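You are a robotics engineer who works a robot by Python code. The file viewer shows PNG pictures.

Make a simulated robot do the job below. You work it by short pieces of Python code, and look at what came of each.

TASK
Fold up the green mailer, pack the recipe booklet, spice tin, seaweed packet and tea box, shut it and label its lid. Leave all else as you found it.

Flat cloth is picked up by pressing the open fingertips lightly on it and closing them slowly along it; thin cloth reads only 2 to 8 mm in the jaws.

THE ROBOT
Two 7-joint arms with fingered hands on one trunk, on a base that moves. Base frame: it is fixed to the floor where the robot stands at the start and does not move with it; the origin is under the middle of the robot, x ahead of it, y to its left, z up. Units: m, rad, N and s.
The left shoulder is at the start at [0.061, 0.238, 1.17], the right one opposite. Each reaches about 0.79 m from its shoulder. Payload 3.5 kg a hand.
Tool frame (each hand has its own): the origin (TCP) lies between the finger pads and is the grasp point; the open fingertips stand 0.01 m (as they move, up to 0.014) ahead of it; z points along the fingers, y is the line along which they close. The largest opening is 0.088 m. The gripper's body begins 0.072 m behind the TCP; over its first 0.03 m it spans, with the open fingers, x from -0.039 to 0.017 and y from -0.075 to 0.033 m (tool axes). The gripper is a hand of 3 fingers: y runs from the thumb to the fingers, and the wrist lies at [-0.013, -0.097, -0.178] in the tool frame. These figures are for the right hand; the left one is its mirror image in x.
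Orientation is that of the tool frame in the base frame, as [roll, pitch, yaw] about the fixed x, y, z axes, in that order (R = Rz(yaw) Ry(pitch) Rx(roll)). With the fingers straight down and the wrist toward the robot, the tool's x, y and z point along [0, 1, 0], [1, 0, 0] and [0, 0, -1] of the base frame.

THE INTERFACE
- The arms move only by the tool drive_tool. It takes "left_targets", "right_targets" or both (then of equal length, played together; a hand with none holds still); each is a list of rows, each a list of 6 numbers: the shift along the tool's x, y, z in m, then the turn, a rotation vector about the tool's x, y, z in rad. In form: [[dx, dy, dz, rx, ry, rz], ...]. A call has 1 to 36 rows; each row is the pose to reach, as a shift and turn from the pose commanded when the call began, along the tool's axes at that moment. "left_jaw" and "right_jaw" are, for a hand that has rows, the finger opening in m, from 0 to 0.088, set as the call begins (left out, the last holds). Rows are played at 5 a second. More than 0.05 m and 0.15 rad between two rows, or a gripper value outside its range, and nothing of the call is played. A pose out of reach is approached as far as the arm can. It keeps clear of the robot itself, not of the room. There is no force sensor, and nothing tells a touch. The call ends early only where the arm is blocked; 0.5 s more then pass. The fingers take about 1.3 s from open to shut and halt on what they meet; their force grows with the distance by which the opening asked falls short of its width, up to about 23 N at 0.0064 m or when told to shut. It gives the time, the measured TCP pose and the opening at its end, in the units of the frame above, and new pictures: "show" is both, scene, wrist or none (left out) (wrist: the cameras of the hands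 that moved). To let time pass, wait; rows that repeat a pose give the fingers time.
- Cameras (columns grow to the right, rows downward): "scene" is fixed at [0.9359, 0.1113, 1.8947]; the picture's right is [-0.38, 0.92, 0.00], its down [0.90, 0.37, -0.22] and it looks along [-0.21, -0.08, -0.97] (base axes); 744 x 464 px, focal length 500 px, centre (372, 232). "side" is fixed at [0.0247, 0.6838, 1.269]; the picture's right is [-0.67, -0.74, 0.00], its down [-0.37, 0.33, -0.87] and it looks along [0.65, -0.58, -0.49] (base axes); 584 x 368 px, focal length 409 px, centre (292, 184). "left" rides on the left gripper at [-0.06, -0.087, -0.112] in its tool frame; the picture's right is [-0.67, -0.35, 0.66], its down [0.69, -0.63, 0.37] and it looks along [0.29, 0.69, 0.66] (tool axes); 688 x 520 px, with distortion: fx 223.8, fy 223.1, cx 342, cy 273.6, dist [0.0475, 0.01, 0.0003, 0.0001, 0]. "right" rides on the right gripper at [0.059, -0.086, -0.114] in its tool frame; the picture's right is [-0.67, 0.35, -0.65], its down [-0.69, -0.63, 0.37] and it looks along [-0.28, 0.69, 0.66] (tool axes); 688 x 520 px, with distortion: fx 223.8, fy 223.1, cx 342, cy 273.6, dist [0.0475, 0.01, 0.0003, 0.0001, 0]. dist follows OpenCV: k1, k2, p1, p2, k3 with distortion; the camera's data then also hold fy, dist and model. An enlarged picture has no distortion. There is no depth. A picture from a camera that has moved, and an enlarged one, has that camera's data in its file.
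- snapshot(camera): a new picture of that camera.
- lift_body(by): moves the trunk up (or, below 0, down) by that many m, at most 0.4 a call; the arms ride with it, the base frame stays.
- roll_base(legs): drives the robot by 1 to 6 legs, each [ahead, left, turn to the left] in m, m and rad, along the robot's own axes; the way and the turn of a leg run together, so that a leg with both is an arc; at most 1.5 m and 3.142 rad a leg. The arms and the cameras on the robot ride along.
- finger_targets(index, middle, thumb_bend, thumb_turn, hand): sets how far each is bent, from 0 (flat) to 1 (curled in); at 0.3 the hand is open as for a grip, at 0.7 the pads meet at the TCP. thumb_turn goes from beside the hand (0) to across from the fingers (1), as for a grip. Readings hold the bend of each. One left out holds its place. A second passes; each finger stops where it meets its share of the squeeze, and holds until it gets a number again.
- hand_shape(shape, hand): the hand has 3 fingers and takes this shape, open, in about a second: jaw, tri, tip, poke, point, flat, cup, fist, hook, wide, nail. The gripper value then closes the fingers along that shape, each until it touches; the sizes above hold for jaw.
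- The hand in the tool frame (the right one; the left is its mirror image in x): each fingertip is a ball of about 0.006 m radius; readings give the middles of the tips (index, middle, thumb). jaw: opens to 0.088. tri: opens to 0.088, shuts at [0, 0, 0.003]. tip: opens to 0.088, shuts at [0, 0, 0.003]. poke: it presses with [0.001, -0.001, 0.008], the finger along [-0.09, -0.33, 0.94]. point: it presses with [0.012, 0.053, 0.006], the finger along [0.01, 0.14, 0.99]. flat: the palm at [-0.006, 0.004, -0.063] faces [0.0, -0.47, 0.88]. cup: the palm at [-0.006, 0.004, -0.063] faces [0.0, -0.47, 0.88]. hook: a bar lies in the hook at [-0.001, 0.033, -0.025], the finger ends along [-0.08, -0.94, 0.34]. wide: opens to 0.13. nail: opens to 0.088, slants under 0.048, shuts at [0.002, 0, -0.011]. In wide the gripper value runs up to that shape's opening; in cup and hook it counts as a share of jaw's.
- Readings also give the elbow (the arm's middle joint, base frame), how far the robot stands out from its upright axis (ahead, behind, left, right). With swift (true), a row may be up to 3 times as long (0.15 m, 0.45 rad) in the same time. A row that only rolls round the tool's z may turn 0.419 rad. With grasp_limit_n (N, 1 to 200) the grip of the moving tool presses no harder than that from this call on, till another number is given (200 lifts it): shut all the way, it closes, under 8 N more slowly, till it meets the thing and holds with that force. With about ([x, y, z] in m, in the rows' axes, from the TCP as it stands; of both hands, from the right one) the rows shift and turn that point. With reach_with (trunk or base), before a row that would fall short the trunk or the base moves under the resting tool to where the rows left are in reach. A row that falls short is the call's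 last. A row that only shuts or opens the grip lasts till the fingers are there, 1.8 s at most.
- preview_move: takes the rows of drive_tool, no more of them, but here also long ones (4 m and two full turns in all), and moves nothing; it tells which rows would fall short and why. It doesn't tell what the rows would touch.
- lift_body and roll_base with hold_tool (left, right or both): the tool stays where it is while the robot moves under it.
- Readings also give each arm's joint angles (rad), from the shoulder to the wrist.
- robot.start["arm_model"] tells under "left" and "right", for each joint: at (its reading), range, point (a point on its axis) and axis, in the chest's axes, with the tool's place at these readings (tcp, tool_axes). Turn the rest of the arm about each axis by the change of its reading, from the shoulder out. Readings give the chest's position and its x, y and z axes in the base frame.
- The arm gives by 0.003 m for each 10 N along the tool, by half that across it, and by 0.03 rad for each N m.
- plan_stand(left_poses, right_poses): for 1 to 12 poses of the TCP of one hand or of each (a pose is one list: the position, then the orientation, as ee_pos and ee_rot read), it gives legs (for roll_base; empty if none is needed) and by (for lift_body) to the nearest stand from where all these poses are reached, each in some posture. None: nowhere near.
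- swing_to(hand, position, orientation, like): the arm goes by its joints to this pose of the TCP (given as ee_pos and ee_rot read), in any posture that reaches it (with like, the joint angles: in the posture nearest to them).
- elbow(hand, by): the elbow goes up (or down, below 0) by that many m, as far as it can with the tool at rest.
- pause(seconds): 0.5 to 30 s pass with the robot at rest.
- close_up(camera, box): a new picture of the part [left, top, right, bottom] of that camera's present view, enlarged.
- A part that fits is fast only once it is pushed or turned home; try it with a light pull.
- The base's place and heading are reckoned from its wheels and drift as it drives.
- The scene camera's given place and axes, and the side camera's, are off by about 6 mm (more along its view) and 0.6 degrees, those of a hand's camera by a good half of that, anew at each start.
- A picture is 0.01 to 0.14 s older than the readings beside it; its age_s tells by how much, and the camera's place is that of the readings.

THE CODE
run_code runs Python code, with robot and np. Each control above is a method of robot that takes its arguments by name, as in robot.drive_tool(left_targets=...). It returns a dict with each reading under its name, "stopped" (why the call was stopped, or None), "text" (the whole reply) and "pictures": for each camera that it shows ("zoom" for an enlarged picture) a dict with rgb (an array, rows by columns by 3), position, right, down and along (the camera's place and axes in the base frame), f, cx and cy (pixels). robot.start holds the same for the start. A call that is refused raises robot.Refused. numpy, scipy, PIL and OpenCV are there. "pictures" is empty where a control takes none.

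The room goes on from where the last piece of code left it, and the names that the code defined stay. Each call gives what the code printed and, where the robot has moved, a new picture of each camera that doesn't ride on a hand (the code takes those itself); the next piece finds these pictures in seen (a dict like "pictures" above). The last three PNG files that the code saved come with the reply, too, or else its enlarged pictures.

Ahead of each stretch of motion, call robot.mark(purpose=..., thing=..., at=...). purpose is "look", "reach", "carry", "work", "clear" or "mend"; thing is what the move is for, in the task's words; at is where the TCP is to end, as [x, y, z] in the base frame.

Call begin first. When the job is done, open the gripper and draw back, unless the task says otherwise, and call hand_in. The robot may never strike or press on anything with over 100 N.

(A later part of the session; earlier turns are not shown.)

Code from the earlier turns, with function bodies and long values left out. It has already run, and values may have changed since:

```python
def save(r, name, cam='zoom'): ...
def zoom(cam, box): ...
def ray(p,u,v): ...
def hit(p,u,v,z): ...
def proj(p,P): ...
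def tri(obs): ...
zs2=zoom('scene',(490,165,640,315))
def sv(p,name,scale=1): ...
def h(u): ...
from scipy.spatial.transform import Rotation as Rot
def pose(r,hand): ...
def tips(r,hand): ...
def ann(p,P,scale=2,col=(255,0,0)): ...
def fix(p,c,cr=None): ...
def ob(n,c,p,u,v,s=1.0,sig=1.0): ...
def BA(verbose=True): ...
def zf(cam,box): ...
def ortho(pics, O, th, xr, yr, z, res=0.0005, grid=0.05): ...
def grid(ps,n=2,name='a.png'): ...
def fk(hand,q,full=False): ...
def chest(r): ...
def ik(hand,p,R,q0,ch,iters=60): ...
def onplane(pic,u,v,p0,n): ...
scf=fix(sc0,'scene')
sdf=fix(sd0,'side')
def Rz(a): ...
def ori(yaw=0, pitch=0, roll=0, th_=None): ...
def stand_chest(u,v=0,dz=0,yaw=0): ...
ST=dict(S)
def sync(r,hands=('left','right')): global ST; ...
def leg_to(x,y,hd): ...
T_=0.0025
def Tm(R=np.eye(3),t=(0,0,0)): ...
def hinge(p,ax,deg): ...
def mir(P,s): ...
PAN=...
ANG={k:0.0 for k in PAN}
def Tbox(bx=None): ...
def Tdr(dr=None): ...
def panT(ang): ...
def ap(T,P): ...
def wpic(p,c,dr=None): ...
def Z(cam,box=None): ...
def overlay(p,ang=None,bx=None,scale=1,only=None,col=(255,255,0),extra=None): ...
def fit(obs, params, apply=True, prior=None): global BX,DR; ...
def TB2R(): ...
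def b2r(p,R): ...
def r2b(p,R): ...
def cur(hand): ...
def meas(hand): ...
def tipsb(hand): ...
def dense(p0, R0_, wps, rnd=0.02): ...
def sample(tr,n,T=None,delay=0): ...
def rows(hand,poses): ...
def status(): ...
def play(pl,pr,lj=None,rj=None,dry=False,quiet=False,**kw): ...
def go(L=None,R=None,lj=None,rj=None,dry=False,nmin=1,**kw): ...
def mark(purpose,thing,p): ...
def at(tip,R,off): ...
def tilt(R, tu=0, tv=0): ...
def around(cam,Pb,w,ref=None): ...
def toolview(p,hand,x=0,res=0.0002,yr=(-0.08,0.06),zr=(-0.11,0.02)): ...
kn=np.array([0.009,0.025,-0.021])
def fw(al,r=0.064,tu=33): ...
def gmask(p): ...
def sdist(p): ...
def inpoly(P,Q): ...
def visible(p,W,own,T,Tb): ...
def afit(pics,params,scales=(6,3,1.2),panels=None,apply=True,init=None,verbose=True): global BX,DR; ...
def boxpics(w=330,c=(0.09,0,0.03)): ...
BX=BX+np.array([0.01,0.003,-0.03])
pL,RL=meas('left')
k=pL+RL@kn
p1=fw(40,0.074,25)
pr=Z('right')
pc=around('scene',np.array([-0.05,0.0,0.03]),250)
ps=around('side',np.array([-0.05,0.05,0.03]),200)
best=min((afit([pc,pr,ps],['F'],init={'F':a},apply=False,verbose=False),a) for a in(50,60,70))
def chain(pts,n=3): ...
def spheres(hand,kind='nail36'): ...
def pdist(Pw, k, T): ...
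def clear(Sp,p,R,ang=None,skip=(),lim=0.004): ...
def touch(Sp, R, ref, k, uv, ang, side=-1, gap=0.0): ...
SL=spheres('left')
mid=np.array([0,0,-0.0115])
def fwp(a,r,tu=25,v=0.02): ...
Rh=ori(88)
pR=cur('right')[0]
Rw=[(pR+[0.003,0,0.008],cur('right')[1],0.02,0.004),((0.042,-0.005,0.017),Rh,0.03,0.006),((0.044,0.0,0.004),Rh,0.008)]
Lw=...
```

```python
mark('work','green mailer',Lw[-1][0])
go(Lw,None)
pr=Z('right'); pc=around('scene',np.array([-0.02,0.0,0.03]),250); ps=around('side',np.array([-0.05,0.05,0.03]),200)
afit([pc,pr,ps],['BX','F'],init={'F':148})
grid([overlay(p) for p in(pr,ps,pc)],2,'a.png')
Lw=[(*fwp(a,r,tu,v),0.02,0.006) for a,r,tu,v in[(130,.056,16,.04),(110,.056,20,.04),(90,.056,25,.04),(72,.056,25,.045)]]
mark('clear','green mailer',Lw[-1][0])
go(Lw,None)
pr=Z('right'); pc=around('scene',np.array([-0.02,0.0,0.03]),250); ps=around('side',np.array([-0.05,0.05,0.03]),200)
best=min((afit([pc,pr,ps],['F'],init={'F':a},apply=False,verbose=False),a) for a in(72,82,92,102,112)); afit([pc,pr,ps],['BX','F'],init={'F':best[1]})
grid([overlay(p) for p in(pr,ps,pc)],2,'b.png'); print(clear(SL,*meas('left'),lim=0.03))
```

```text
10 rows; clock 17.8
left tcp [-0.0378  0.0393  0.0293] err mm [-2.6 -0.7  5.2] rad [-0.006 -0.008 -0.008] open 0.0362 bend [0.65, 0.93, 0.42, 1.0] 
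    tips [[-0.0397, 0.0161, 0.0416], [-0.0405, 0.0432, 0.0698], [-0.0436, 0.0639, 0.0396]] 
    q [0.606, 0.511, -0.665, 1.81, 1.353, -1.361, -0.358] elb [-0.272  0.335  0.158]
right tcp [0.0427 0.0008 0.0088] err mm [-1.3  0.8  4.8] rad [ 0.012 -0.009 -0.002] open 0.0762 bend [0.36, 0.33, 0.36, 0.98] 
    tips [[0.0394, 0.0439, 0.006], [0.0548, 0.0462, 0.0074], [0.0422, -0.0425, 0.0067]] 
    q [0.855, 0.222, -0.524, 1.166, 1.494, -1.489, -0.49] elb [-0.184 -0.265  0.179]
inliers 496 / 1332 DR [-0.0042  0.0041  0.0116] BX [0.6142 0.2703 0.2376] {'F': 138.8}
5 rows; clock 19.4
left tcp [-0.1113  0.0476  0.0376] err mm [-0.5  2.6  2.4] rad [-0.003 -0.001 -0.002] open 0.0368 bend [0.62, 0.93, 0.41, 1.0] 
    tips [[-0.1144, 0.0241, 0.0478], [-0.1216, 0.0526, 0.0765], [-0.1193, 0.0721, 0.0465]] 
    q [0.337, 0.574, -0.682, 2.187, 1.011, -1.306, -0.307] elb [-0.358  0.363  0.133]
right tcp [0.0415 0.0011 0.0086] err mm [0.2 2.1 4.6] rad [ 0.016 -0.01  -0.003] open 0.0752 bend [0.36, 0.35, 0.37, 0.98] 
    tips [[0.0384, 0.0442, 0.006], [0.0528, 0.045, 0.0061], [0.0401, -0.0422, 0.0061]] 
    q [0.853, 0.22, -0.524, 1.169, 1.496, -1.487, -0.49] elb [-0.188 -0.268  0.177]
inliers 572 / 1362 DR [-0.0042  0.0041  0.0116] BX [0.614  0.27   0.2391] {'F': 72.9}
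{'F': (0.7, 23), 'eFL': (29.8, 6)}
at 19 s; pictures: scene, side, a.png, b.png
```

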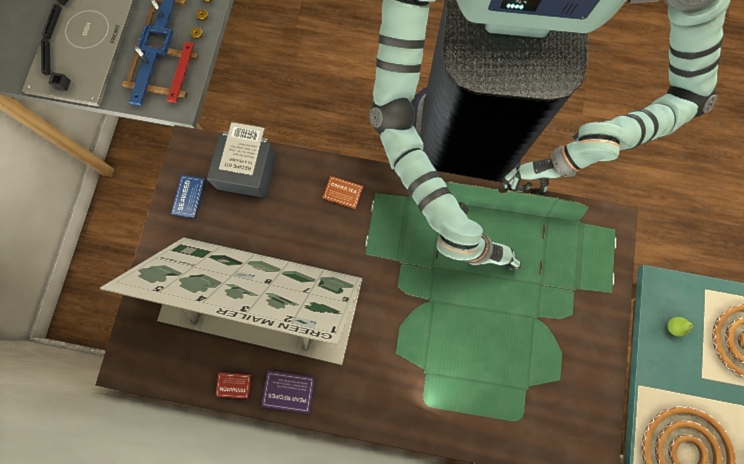

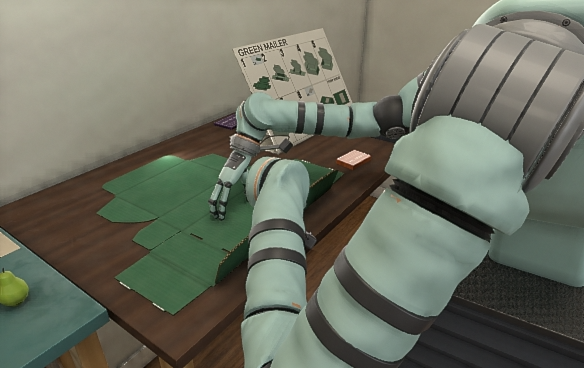

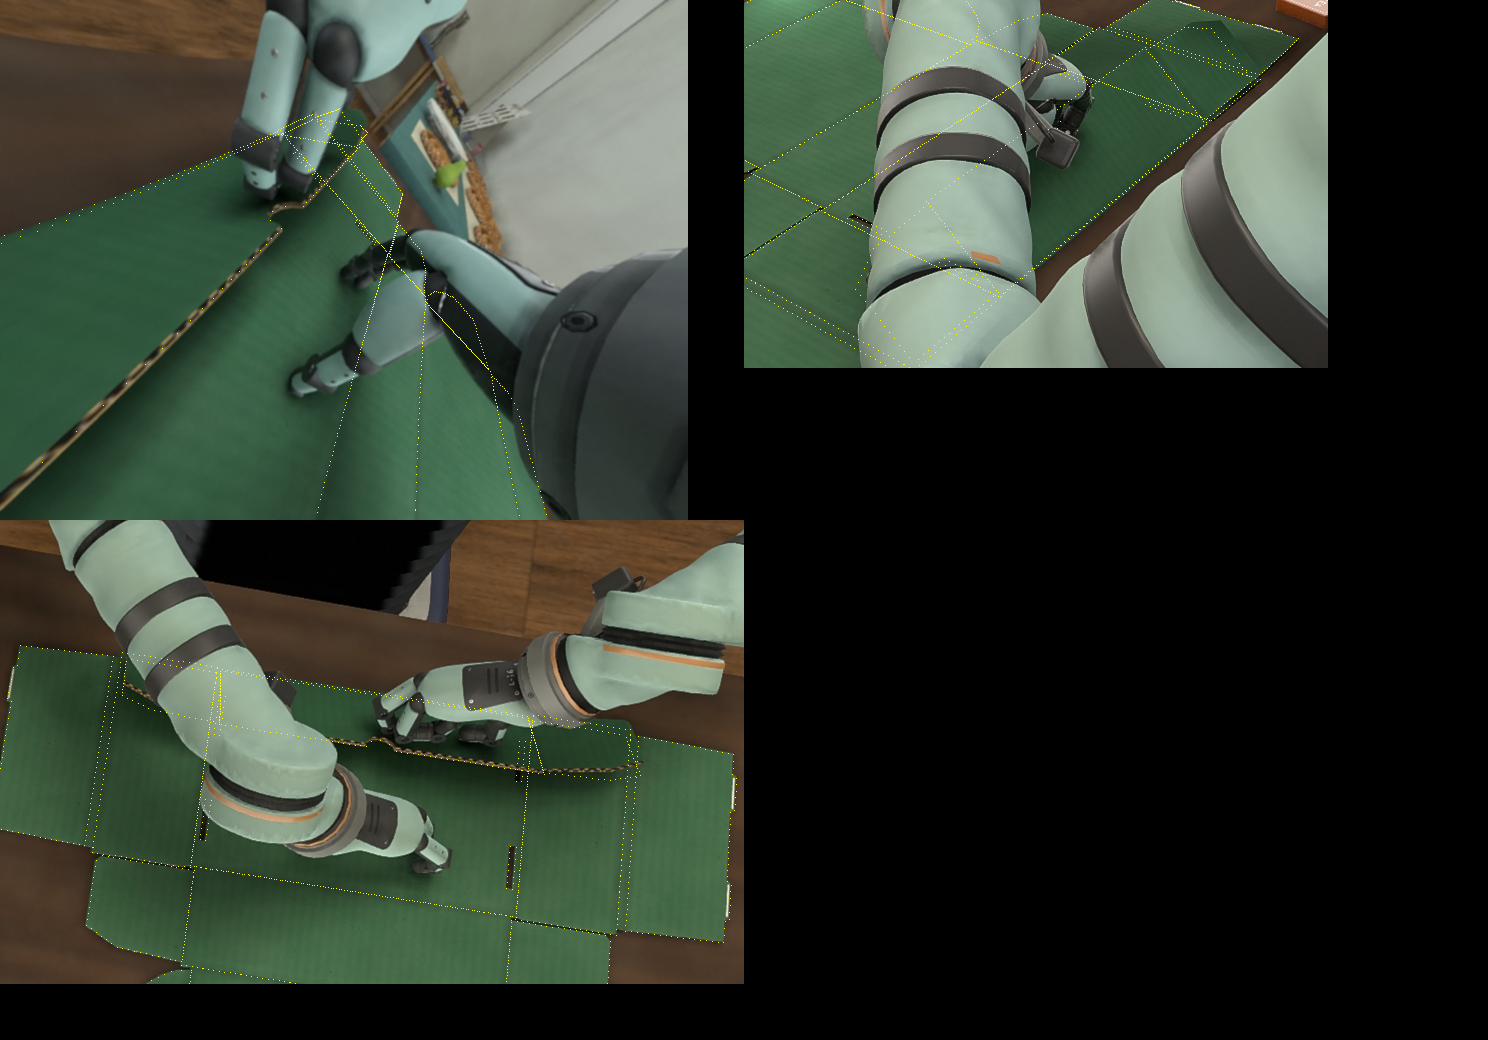

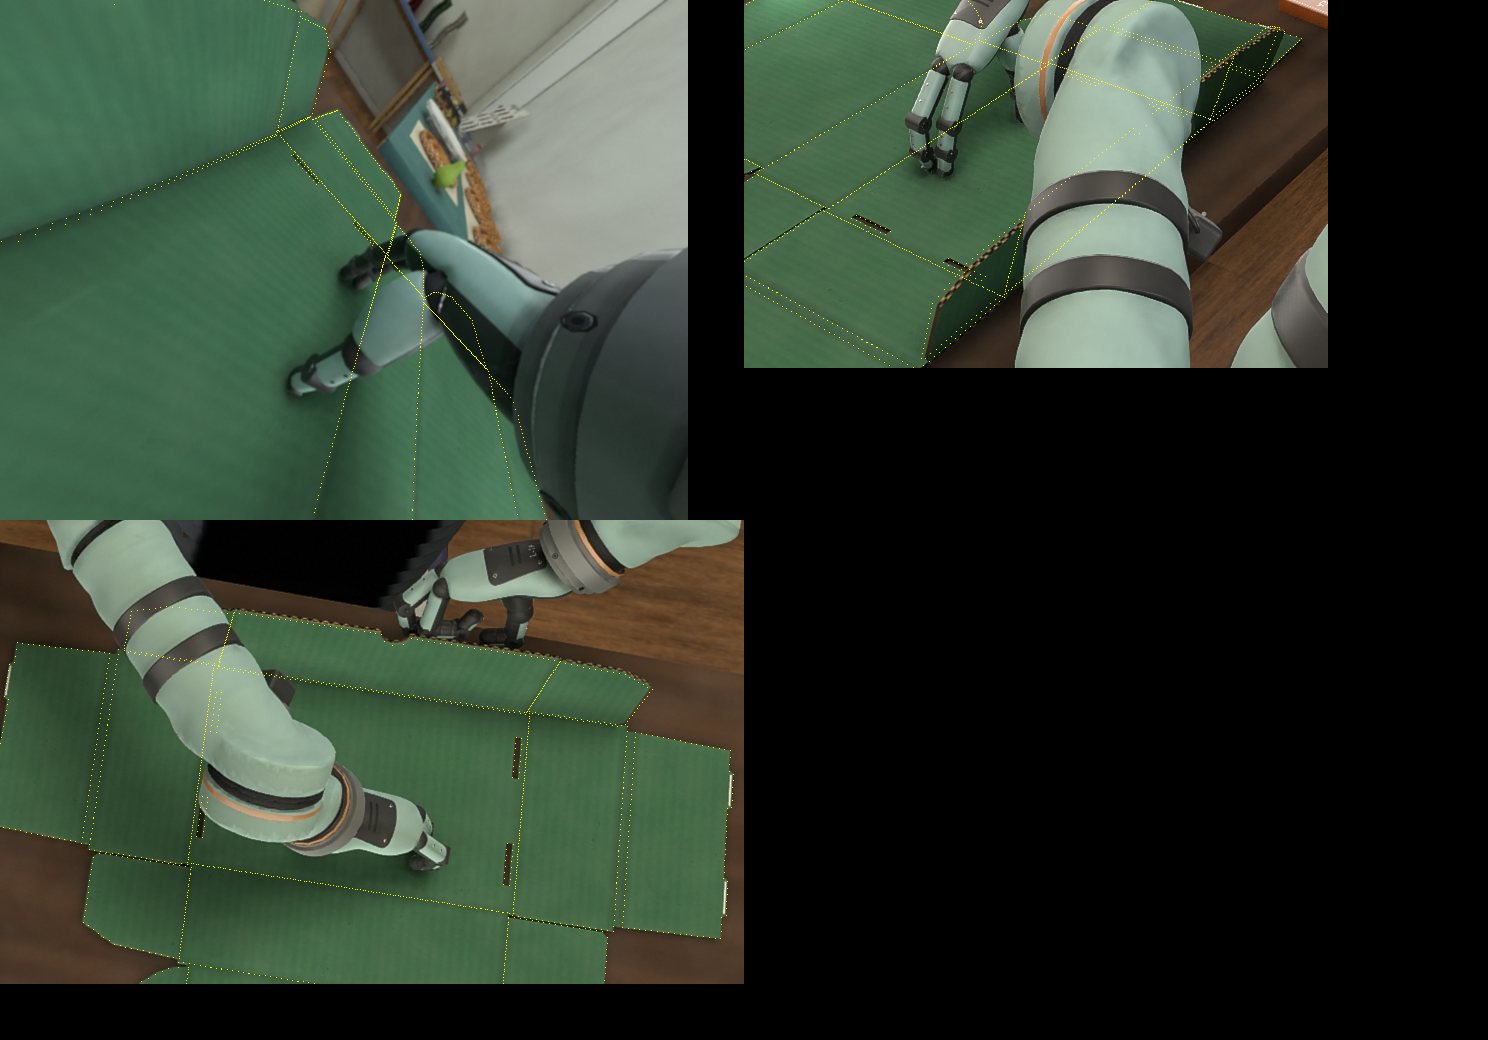

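```python
Lw=[(*fwp(55,.062,25,.05),0.015,0.006),((-0.16,0.06,0.05),tilt(ori(-85),25),0.02)]
mark('clear','green mailer',Lw[-1][0])
go(Lw,None)
pr=Z('right'); pc=around('scene',np.array([-0.02,0.0,0.03]),250); ps=around('side',np.array([-0.05,0.05,0.03]),200)
best=min((afit([pc,pr,ps],['F'],init={'F':a},apply=False,verbose=False),a) for a in(15,30,45,58,70)); afit([pc,pr,ps],['BX','F'],init={'F':best[1]})
afit([pc,pr,ps],['eFL','eFR'])
grid([overlay(p) for p in(pr,ps,pc)],2,'b.png'); print(clear(SL,*meas('left'),lim=0.03))
```

```text
4 rows; clock 20.8
left tcp [-0.1618  0.0602  0.0512] err mm [-1.8  0.2  1.2] rad [-0.003  0.    -0.003] open 0.0367 bend [0.62, 0.93, 0.42, 1.0] 
    tips [[-0.165, 0.0367, 0.0614], [-0.1721, 0.0652, 0.0901], [-0.1697, 0.0847, 0.0602]] 
    q [0.215, 0.632, -0.677, 2.377, 0.97, -1.367, -0.241] elb [-0.394  0.382  0.134]
right tcp [0.0414 0.0017 0.0086] err mm [-0.1  2.6  4.6] rad [ 0.017 -0.01  -0.002] open 0.074 bend [0.36, 0.36, 0.37, 0.98] 
    tips [[0.0383, 0.0448, 0.0061], [0.0522, 0.0441, 0.007], [0.04, -0.0415, 0.0061]] 
    q [0.853, 0.222, -0.524, 1.171, 1.496, -1.489, -0.489] elb [-0.187 -0.265  0.175]
inliers 417 / 1344 DR [-0.0042  0.0041  0.0116] BX [0.6143 0.2703 0.2383] {'F': 132.7}
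inliers 404 / 1299 DR [-0.0042  0.0041  0.0116] BX [0.6143 0.2703 0.2383] {'eFL': -2.9, 'eFR': -12.4}
{}
at 21 s; pictures: scene, side, b.png
```

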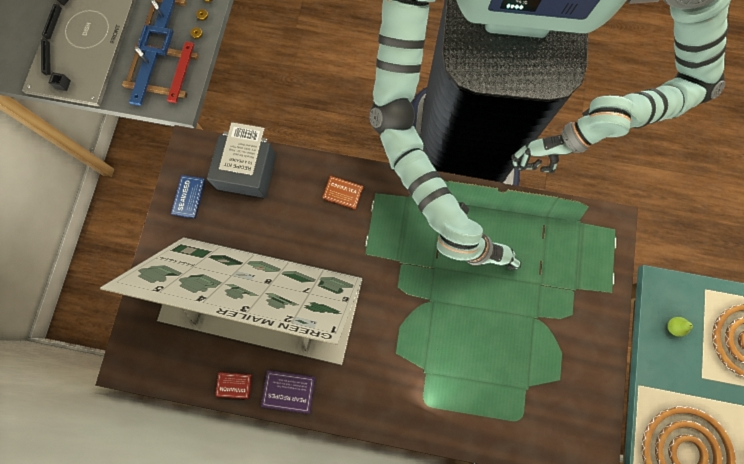

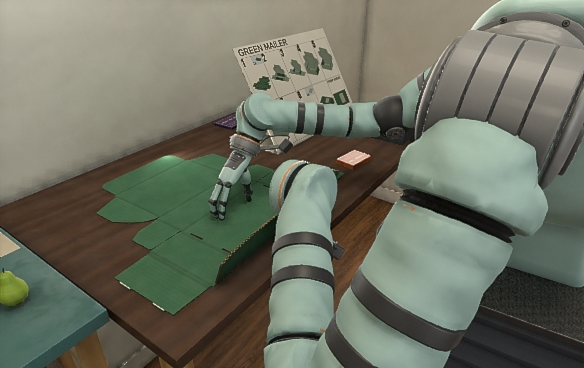

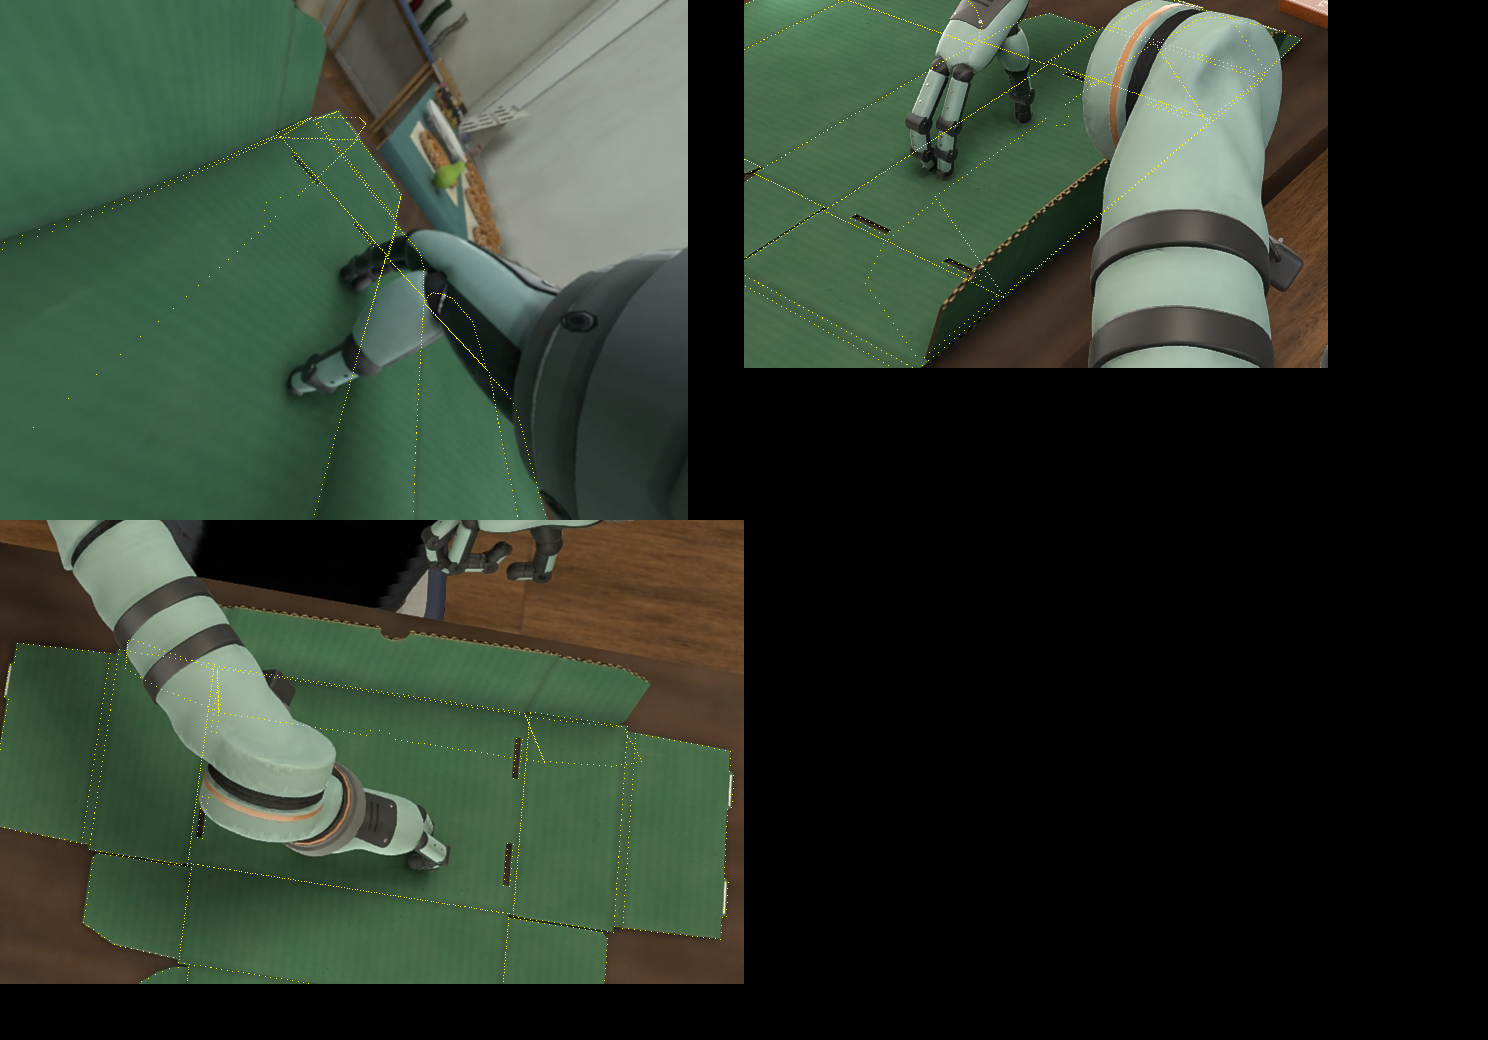

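```python
ANG.update(F=72,eFL=0,eFR=0)
afit([pc,ps],['BX','F'],scales=(2.5,1.2)); afit([pc,ps,pr],['eFL','eFR','F'],scales=(2.5,1.2))
pl=Z('left')
grid([overlay(p) for p in(pl,ps,pc)],2,'b.png')
```

```text
inliers 482 / 1002 DR [-0.0042  0.0041  0.0116] BX [0.614  0.2699 0.2403] {'F': 71.1}
inliers 592 / 1354 DR [-0.0042  0.0041  0.0116] BX [0.614  0.2699 0.2403] {'eFL': -0.9, 'eFR': 1.1, 'F': 71.2}
at 21 s; pictures: b.png
```

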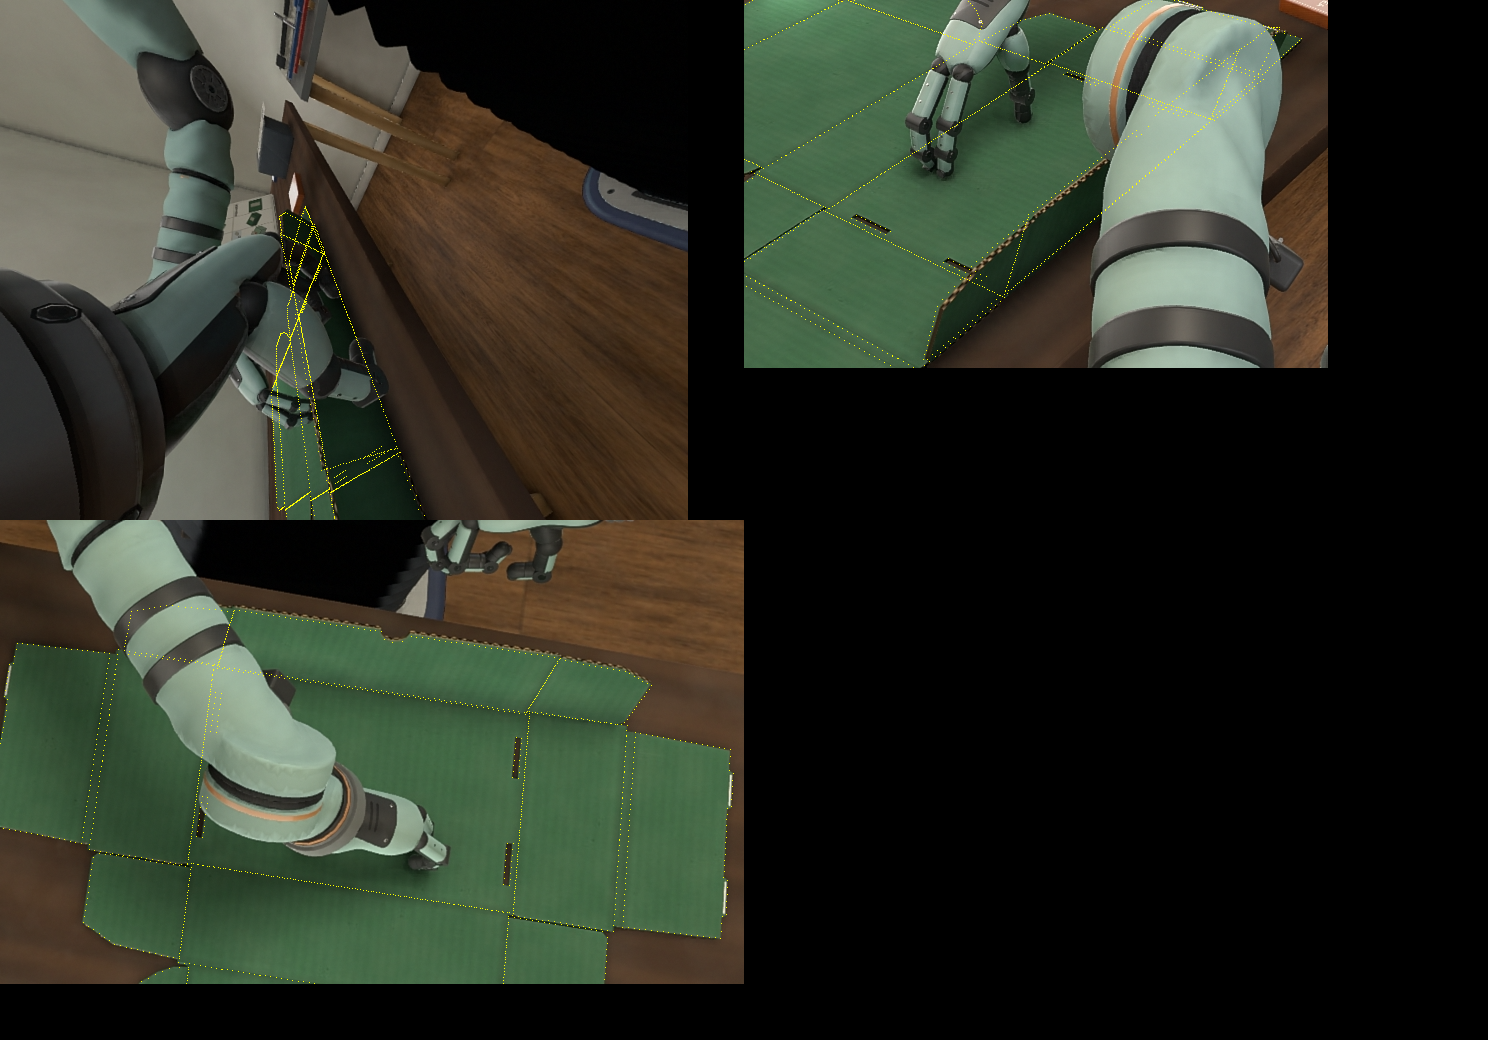

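```python
ANG.update(eFL=0,eFR=0,F=71.2)
TE0=np.array([0.4049,0.557,0.78]);TE1=np.array([0.6366,-0.5364,0.78]); TYAW=np.arctan2(*(TE0-TE1)[[1,0]])-np.pi/2
def w2b(P): return ap(np.linalg.inv(Tbox()),P)
def edge_u(v):
    a,b=w2b(TE0),w2b(TE1); return a[0]+(b[0]-a[0])*(v-a[1])/(b[1]-a[1])
print(np.degrees(TYAW),edge_u(0.26),edge_u(0),edge_u(-0.26))
print('pear',w2b(tri([(scf,680,326),(sdf,9,290)])[0]),'teal',w2b(tri([(fix(zs2,'scene'),1231/2,620/2),(sdf,108,313)])[0]))
mark('reach','green mailer',(0.07,0.3,0.05))
r=robot.hand_shape(shape='flat',hand='left'); sync(r,()); print(ST['left_fingertips'],ST['left_bend'])
pL,RL=meas('left'); z1=around('scene',pL+RL@[0,0.02,-0.06],110)
grid([toolview(z1,'left',res=0.0003,yr=(-0.1,0.11),zr=(-0.15,0.02)),z1,Z('left')],2,'a.png')
```

```text
11.964431395879247 -0.13689696024164166 -0.14508867436679349 -0.1532803884919453
pear [0.1307 0.4054 0.0443] teal [0.0027 0.3379 0.0127]
[[-0.0091, 0.0772, -0.0181], [0.0088, 0.0847, -0.0126], [-0.0406, 0.0413, -0.0368]] [0.05, 0.04, 0.76, 0.29]
at 22 s; pictures: scene, side, a.png
```

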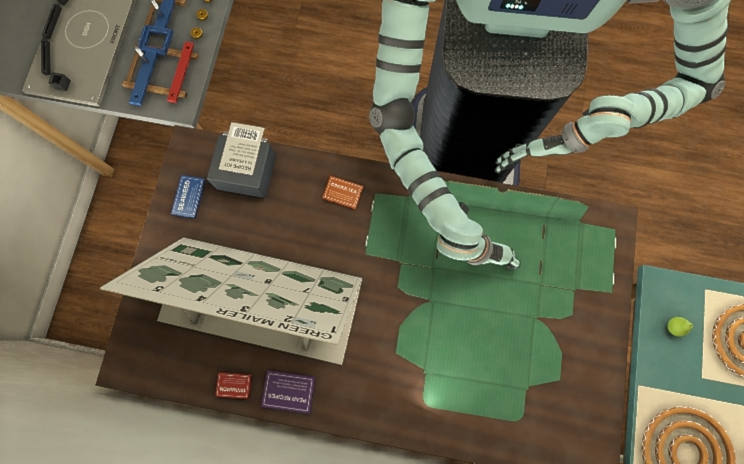

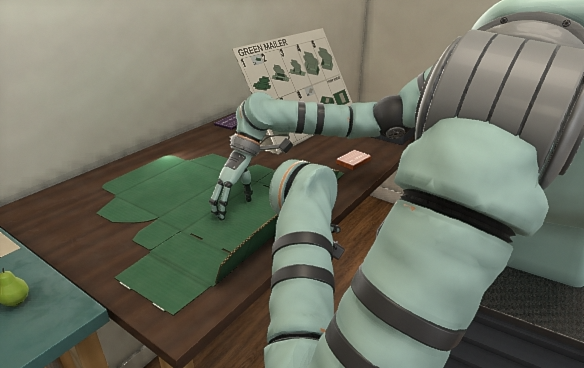

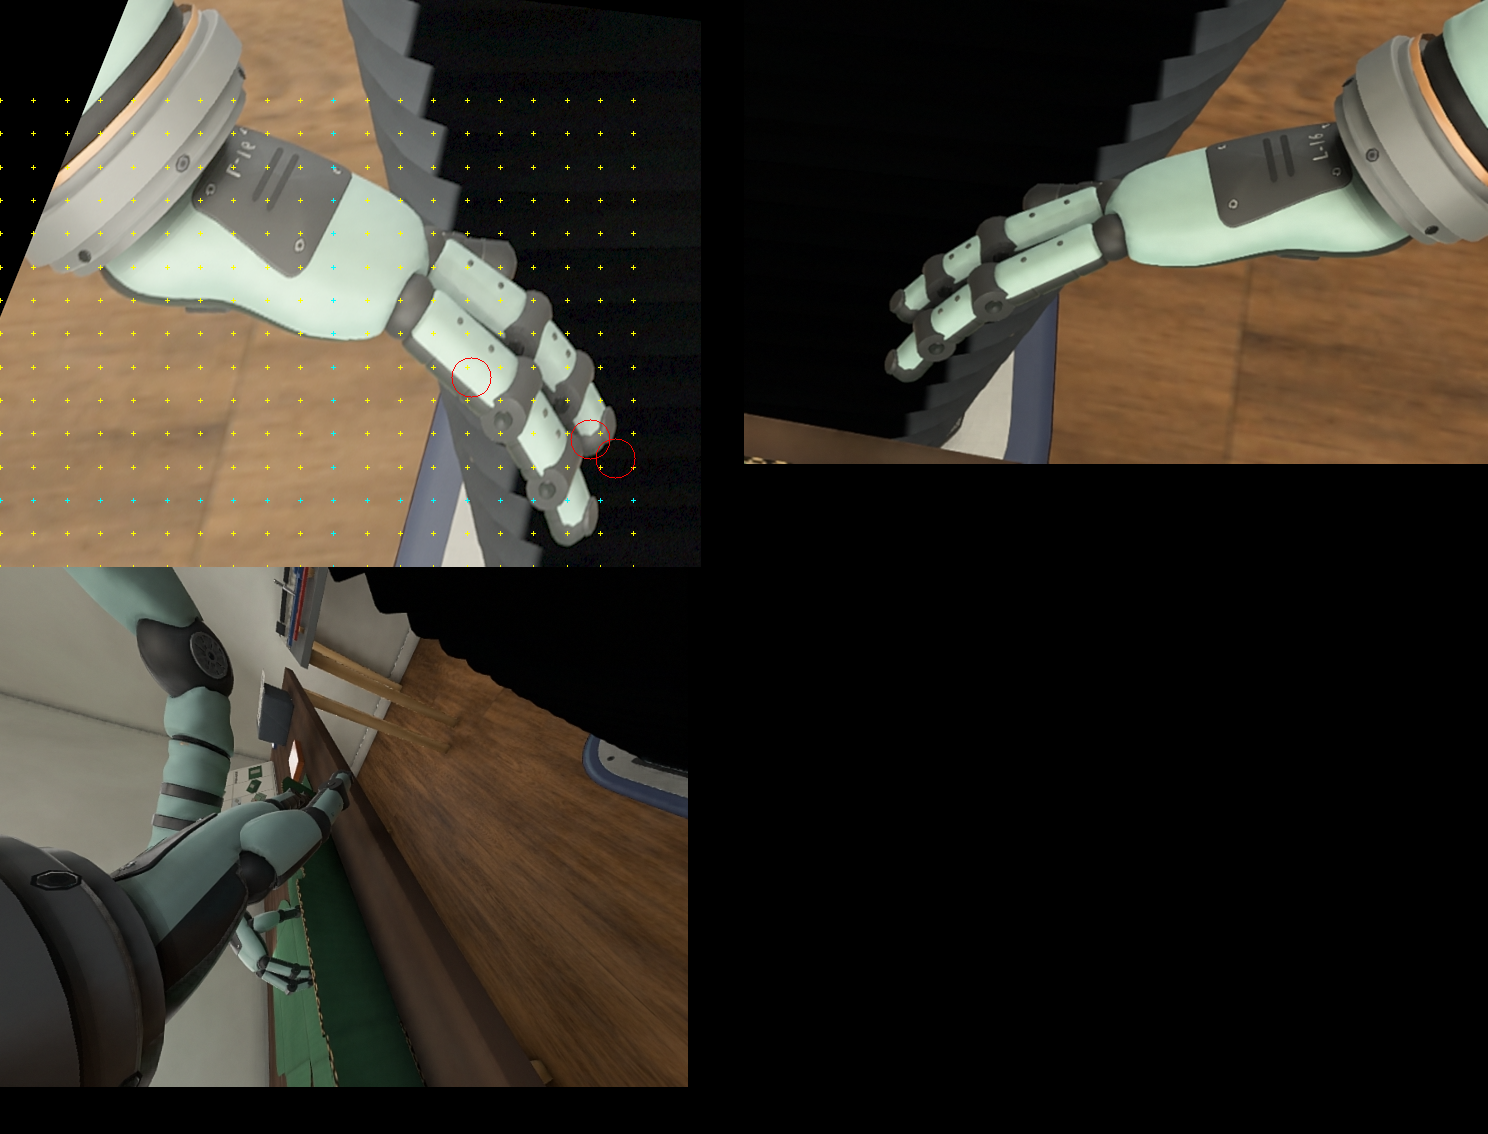

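```python
def hand_from(th_,ix,md,hand):
    palm=[(-.006,.012,-.072,.012),(.012,.012,-.072,.012),(-.004,-.008,-.085,.013),(.016,-.008,-.085,.013),(.006,-.028,-.098,.02),(.013,-.047,-.115,.034),(.013,-.064,-.134,.036),(.013,-.097,-.178,.048),(-.06,-.092,-.12,.02),(-.035,-.075,-.135,.01)]
    Sp=np.array(chain(th_)+chain(ix)+chain(md)+[np.array(e) for e in palm])
    if hand=='right': Sp[:,0]*=-1
    return Sp
SF=hand_from([(-.014,-.024,-.08,.014),(-.032,.003,-.064,.010),(-.041,.024,-.048,.0075),(-.0406,.0413,-.0368,.0065)],[(-.008,.024,-.066,.008),(-.0085,.054,-.043,.007),(-.009,.068,-.029,.0065),(-.009,.0772,-.0181,.006)],[(.009,.024,-.066,.008),(.009,.058,-.039,.008),(.009,.075,-.024,.007),(.009,.0847,-.0126,.006)],'left')
mt=np.array([0.0088,0.0847,-0.0126]); tt_=np.array([-0.0406,0.0413,-0.0368])
Rl=ori(-76,14)
Lw=[((-0.13,0.16,0.13),tilt(ori(-80,5),12),0.04,0.05),(at((0.06,0.215,0.08),Rl,mt),Rl,0.04,0.03),(at((0.095,0.215,0.035),Rl,mt),Rl,0.03)]
Rh=tilt(ori(88,1),22); pR,RR_=cur('right')
Rw=[(pR+[-0.003,0,0.016],RR_,0.02,0.005),((-0.060,-0.05,0.024),Rh,0.03,0.008),((-0.066,-0.055,0.013),Rh,0.01,0.003),((-0.066,-0.055,0.006),Rh,0.006)]
pw=Lw[-1][0]+Rl@[0.013,-0.097,-0.178]; print('left wrist',pw,np.linalg.norm(pw-[0.1307,0.4054,0.05]))
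go(Lw,Rw,dry=True)
```

```text
left wrist [0.0467 0.4259 0.1515] 0.13333235026810034
12 rows every row is in reach
left fingertips at the last pose, as now bent (base frame): [[0.629, 0.506, 0.822], [0.648, 0.507, 0.819], [0.581, 0.525, 0.832]]
right fingertips at the last pose, as now bent (base frame): [[0.545, 0.246, 0.786], [0.558, 0.247, 0.791], [0.569, 0.163, 0.786]]
at 22 s; pictures: scene, side
```

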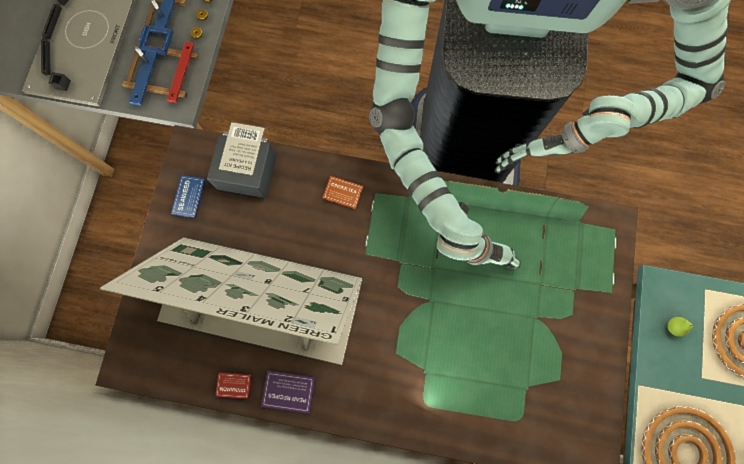

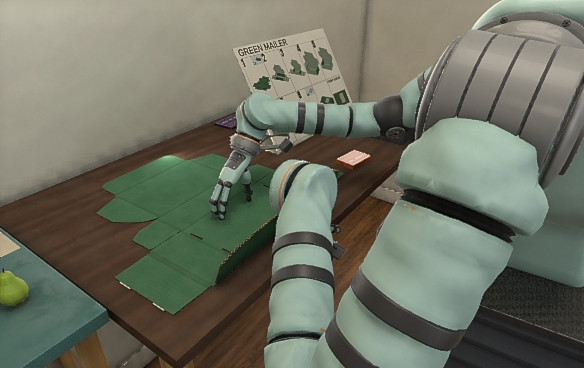

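```python
SR=spheres('right','jaw75')
def check(L=None,R=None,SpL=None,SpR=None,ang=None,skip=(),lim=0.004):
    tl=dense(*cur('left'),L) if L else None; tr=dense(*cur('right'),R) if R else None
    n=max([int(np.ceil(t[0][-1])) for t in(tl,tr) if t])*2
    A=sample(tl,n) if tl else [cur('left')]*n; B=sample(tr,n) if tr else [cur('right')]*n; mn=1
    for i,(a,b) in enumerate(zip(A,B)):
        cl=clear(SpL,*a,ang,skip,lim) if L else {}; cr=clear(SpR,*b,ang,skip,lim) if R else {}
        Wa=a[0]+SpL[:,:3]@a[1].T; Wb=b[0]+SpR[:,:3]@b[1].T; d=(np.linalg.norm(Wa[:,None]-Wb[None],axis=-1)-SpL[:,3][:,None]-SpR[:,3][None]).min(); mn=min(mn,d)
        if cl or cr: print(i,'L',cl,'R',cr)
    print('rows',n//2,'hand-hand min',round(mn,3))
check(Lw,Rw,SF,SR,skip=('base',))
```

```text
0 L {} R {'table': (1.1, 29)}
15 L {} R {'F': (3.0, 1)}
16 L {} R {'F': (-0.8, 1)}
17 L {} R {'F': (-3.9, 1)}
18 L {} R {'F': (-6.9, 1)}
19 L {} R {'F': (-9.9, 1)}
20 L {} R {'F': (-12.6, 1)}
21 L {} R {'F': (-12.7, 1), 'table': (3.8, 9)}
22 L {} R {'F': (-12.7, 1), 'table': (1.8, 9)}
23 L {} R {'F': (-12.7, 1), 'table': (-0.2, 9)}
rows 12 hand-hand min 0.112
at 22 s; pictures: none, as the robot has not moved
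```

```python
Rh=tilt(ori(88,0.5),8)
Rw=[(pR+[-0.003,0,0.016],RR_,0.02,0.005),((-0.056,-0.05,0.024),Rh,0.03,0.008),((-0.062,-0.055,0.013),Rh,0.01,0.003),((-0.062,-0.055,0.0062),Rh,0.006)]
check(Lw,Rw,SF,SR,skip=('base',))
mark('reach','green mailer',Rw[-1][0])
go(Lw,Rw)
# target pose of the blank: square to the table edge, middle 0.042 inside it
nrm=np.array([np.cos(TYAW),np.sin(TYAW)]); dist=(BX[:2]-TE0[:2])@nrm
BXn=np.r_[BX[:2]-nrm*(dist-0.040),TYAW]; M=np.linalg.inv(Tbox())@Tbox(BXn)
p,R=cur('right'); Rw=[(ap(M,p),M[:3,:3]@R,0.02)]
go(None,Rw,dry=True)
```

```text
0 L {} R {'table': (0.8, 29)}
22 L {} R {'table': (2.3, 19)}
23 L {} R {'table': (0.5, 19)}
rows 12 hand-hand min 0.116
12 rows; clock 24.8
left tcp [0.0664 0.2907 0.0027] err mm [-0.9  1.1  0.5] rad [-0.005 -0.002 -0.004] open 0.0 bend [0.0, 0.0, 0.7, 0.0] 
    tips [[0.0738, 0.2166, 0.0415], [0.0943, 0.2127, 0.0402], [0.0418, 0.2473, 0.0519]] 
    q [0.817, 0.674, -0.372, 0.735, 2.229, -1.621, -1.15] elb [-0.229  0.376  0.224]
right tcp [-0.0621 -0.0534  0.009 ] err mm [-0.1  1.6  2.8] rad [ 0.     0.002 -0.   ] open 0.0744 bend [0.36, 0.36, 0.37, 0.99] 
    tips [[-0.065, -0.0111, 0.0066], [-0.0518, -0.0105, 0.0069], [-0.0627, -0.0982, 0.007]] 
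    q [0.475, 0.428, -0.562, 1.84, 1.342, -1.511, -0.307] elb [-0.281 -0.349  0.125]
6 rows every row is in reach
right fingertips at the last pose, as now bent (base frame): [[0.446, 0.226, 0.787], [0.459, 0.228, 0.788], [0.467, 0.141, 0.788]]
at 25 s; pictures: scene, side
```

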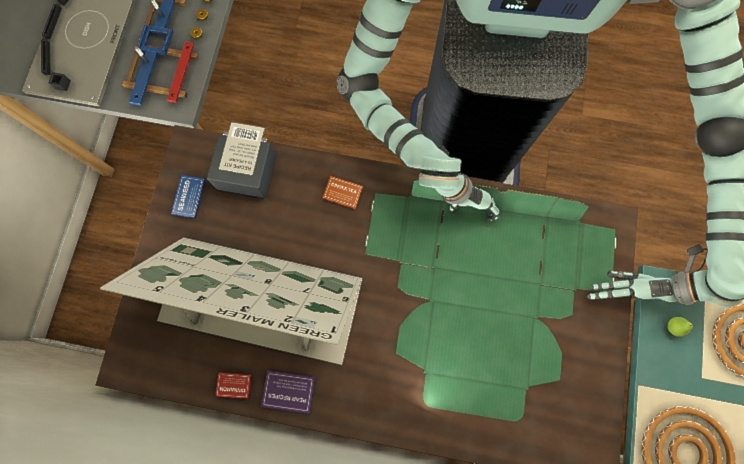

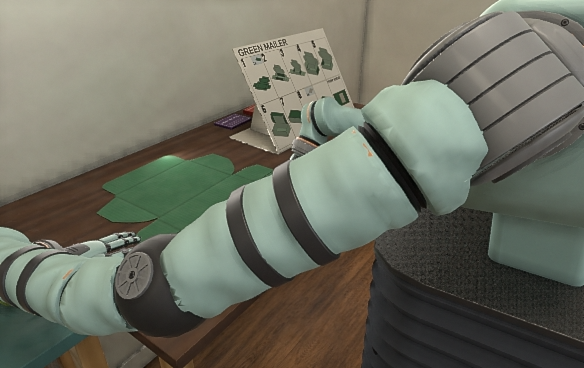

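```python
print(ST['left_fingertips'])
mark('work','green mailer',Rw[-1][0])
go(None,Rw)
BX=BXn.copy()
pc=boxpics(420); pl=Z('left'); pr=Z('right')
afit([pc],['BX','F'])
status(); print(edge_u(0.26),edge_u(0),edge_u(-0.26))
grid([overlay(p) for p in(pc,pl,pr)],2,'a.png')
```

```text
[[-0.0104, 0.0811, -0.0193], [0.0086, 0.0891, -0.0159], [-0.0342, 0.0474, -0.0387]]
6 rows; clock 26.5
left tcp [0.0666 0.2908 0.0024] err mm [-0.8  1.2  0.2] rad [-0.002 -0.004 -0.003] open 0.0 bend [0.0, 0.0, 0.7, 0.0] 
    tips [[0.074, 0.2165, 0.041], [0.0945, 0.2127, 0.0397], [0.0419, 0.2472, 0.0515]] 
    q [0.817, 0.674, -0.372, 0.737, 2.227, -1.621, -1.15] elb [-0.23   0.375  0.22 ]
right tcp [-0.1691 -0.0497  0.008 ] err mm [-0.4  0.   1.8] rad [0.001 0.    0.001] open 0.0749 bend [0.35, 0.36, 0.37, 0.98] 
    tips [[-0.1714, -0.0057, 0.0042], [-0.1568, -0.0062, 0.0065], [-0.1723, -0.0947, 0.005]] 
    q [0.227, 0.45, -0.665, 2.187, 1.129, -1.559, -0.112] elb [-0.354 -0.371  0.11 ]
inliers 422 / 725 DR [-0.0042  0.0041  0.0116] BX [0.521  0.2506 0.2126] {'F': 67.2}
left tcp [0.1534 0.2918 0.0024] err mm [-0.8  1.1  0.2] rad [-0.002 -0.004 -0.003] open 0.0 bend [0.0, 0.0, 0.7, 0.0] 
    tips [[0.1629, 0.2178, 0.041], [0.1835, 0.2146, 0.0397], [0.13, 0.2476, 0.0515]] 
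    q [0.817, 0.674, -0.372, 0.737, 2.227, -1.621, -1.15] elb [-0.146  0.368  0.22 ]
right tcp [-0.0727 -0.0551  0.008 ] err mm [-0.4 -0.   1.8] rad [0.001 0.001 0.001] open 0.0749 bend [0.35, 0.36, 0.37, 0.98] 
    tips [[-0.0762, -0.0112, 0.0042], [-0.0617, -0.0112, 0.0065], [-0.0747, -0.1001, 0.005]] 
    q [0.227, 0.45, -0.665, 2.187, 1.129, -1.559, -0.112] elb [-0.249 -0.381  0.11 ]
-0.04911353065566658 -0.05010042758767643 -0.05108732451968628
at 26 s; pictures: scene, side, a.png
```

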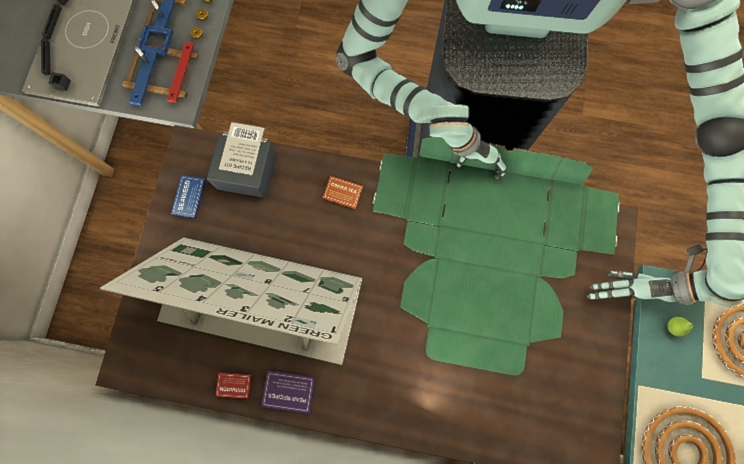

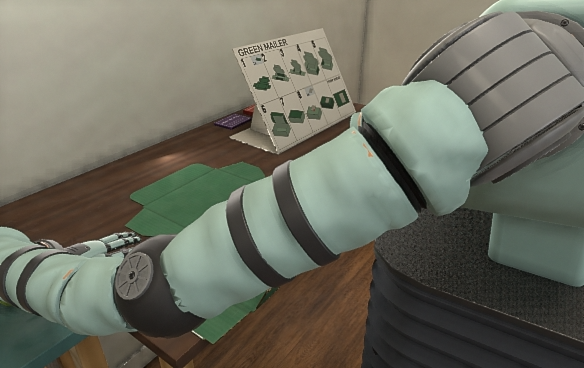

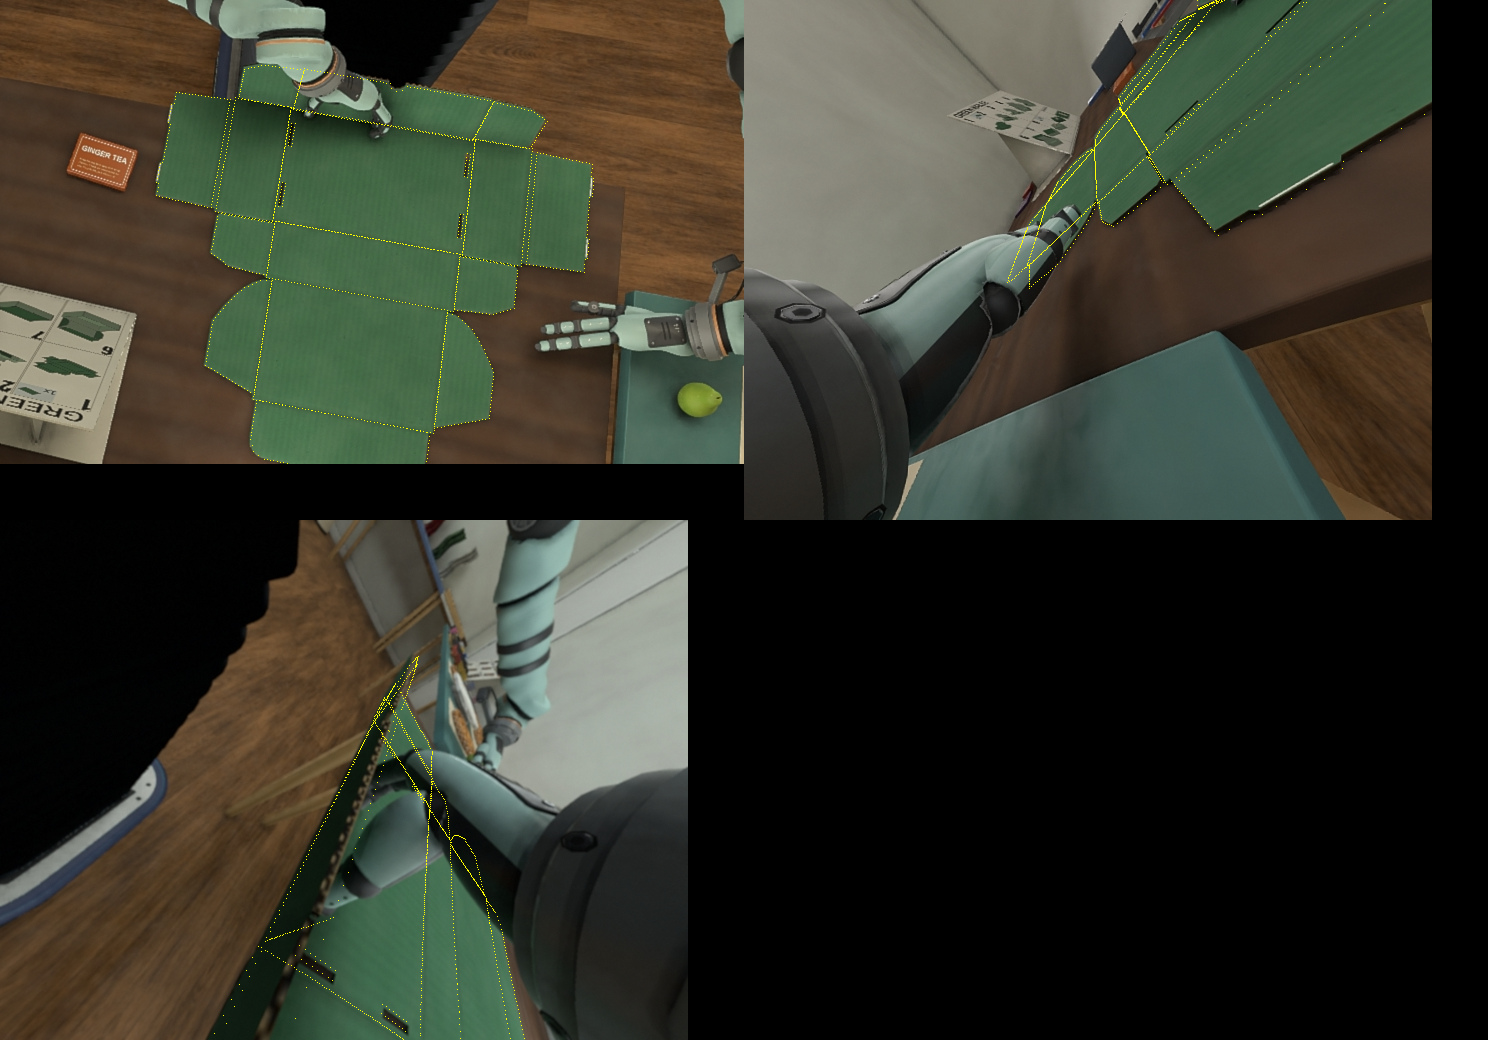

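```python
ANG['tip']=0.0; UE=edge_u(0)
def tipT(a): 
    R=Rot.from_rotvec([0,-np.radians(a),0]).as_matrix(); p=np.array([UE,0,-T_]); return Tm(R,p-R@p)
def panT(ang):
    T={'base':tipT(ang.get('tip',0))}
    for k,(par,p,ax,_) in PAN.items():
        if par: T[k]=T[par]@hinge(p,ax,ang[k])
    return T
afit([pc,pl,pr],['BX','F','tip','B','lid'],init={'tip':3,'B':-4,'F':71},scales=(3,1.2)); UE=edge_u(0); print(UE); status()
p,R=cur('right')
Rw=[(ap(tipT(a),p),tipT(a)[:3,:3]@R,0.012,0) for a in(7,14,20)]
go(None,Rw,dry=True)
mark('work','green mailer',Rw[-1][0])
go(None,Rw)
pc=boxpics(420); pl=Z('left'); pr=Z('right')
afit([pc,pl],['BX','F','tip','B','lid','tuck'],init={'tip':22,'B':-15,'lid':-9,'F':71})
grid([overlay(p) for p in(pc,pl,pr)],2,'a.png')
```

```text
inliers 743 / 1742 DR [-0.0042  0.0041  0.0116] BX [0.5211 0.2504 0.2131] {'F': 64.8, 'tip': 0.2, 'B': -1.3, 'lid': 1.3}
-0.05012844788694548
left tcp [0.1535 0.2919 0.0024] err mm [-0.8  1.1  0.2] rad [-0.002 -0.004 -0.003] open 0.0 bend [0.0, 0.0, 0.7, 0.0] 
    tips [[0.1629, 0.2179, 0.041], [0.1835, 0.2147, 0.0397], [0.13, 0.2477, 0.0515]] 
    q [0.817, 0.674, -0.372, 0.737, 2.227, -1.621, -1.15] elb [-0.145  0.368  0.22 ]
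right tcp [-0.0727 -0.0549  0.008 ] err mm [-0.4 -0.   1.8] rad [0.001 0.001 0.001] open 0.0749 bend [0.35, 0.36, 0.37, 0.98] 
    tips [[-0.0763, -0.0109, 0.0042], [-0.0617, -0.011, 0.0065], [-0.0748, -0.0999, 0.005]] 
    q [0.227, 0.45, -0.665, 2.187, 1.129, -1.559, -0.112] elb [-0.249 -0.381  0.11 ]
10 rows every row is in reach
right fingertips at the last pose, as now bent (base frame): [[0.444, 0.226, 0.777], [0.457, 0.229, 0.784], [0.465, 0.14, 0.779]]
10 rows; clock 29.0
left tcp [0.1531 0.2919 0.0026] err mm [-1.2  1.1  0.4] rad [-0.002 -0.004 -0.003] open 0.0 bend [0.0, 0.0, 0.7, 0.0] 
    tips [[0.1625, 0.2179, 0.0412], [0.1831, 0.2147, 0.0399], [0.1296, 0.2477, 0.0517]] 
    q [0.819, 0.674, -0.374, 0.733, 2.227, -1.621, -1.15] elb [-0.148  0.367  0.224]
right tcp [-0.0767 -0.0532 -0.0015] err mm [-2.7  1.7  0.5] rad [-0.003 -0.001  0.001] open 0.0729 bend [0.36, 0.36, 0.37, 0.98] 
    tips [[-0.0791, -0.0091, -0.0052], [-0.0661, -0.0095, 0.0013], [-0.0772, -0.0963, -0.0041]] 
    q [0.035, 0.438, -0.75, 2.264, 0.627, -1.265, -0.365] elb [-0.314 -0.383  0.099]
inliers 775 / 1340 DR [-0.0042  0.0041  0.0116] BX [0.5196 0.2502 0.2106] {'F': 70.9, 'tip': 23.8, 'B': -3.0, 'lid': 0.2, 'tuck': 0.1}
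at 29 s; pictures: scene, side, a.png
```

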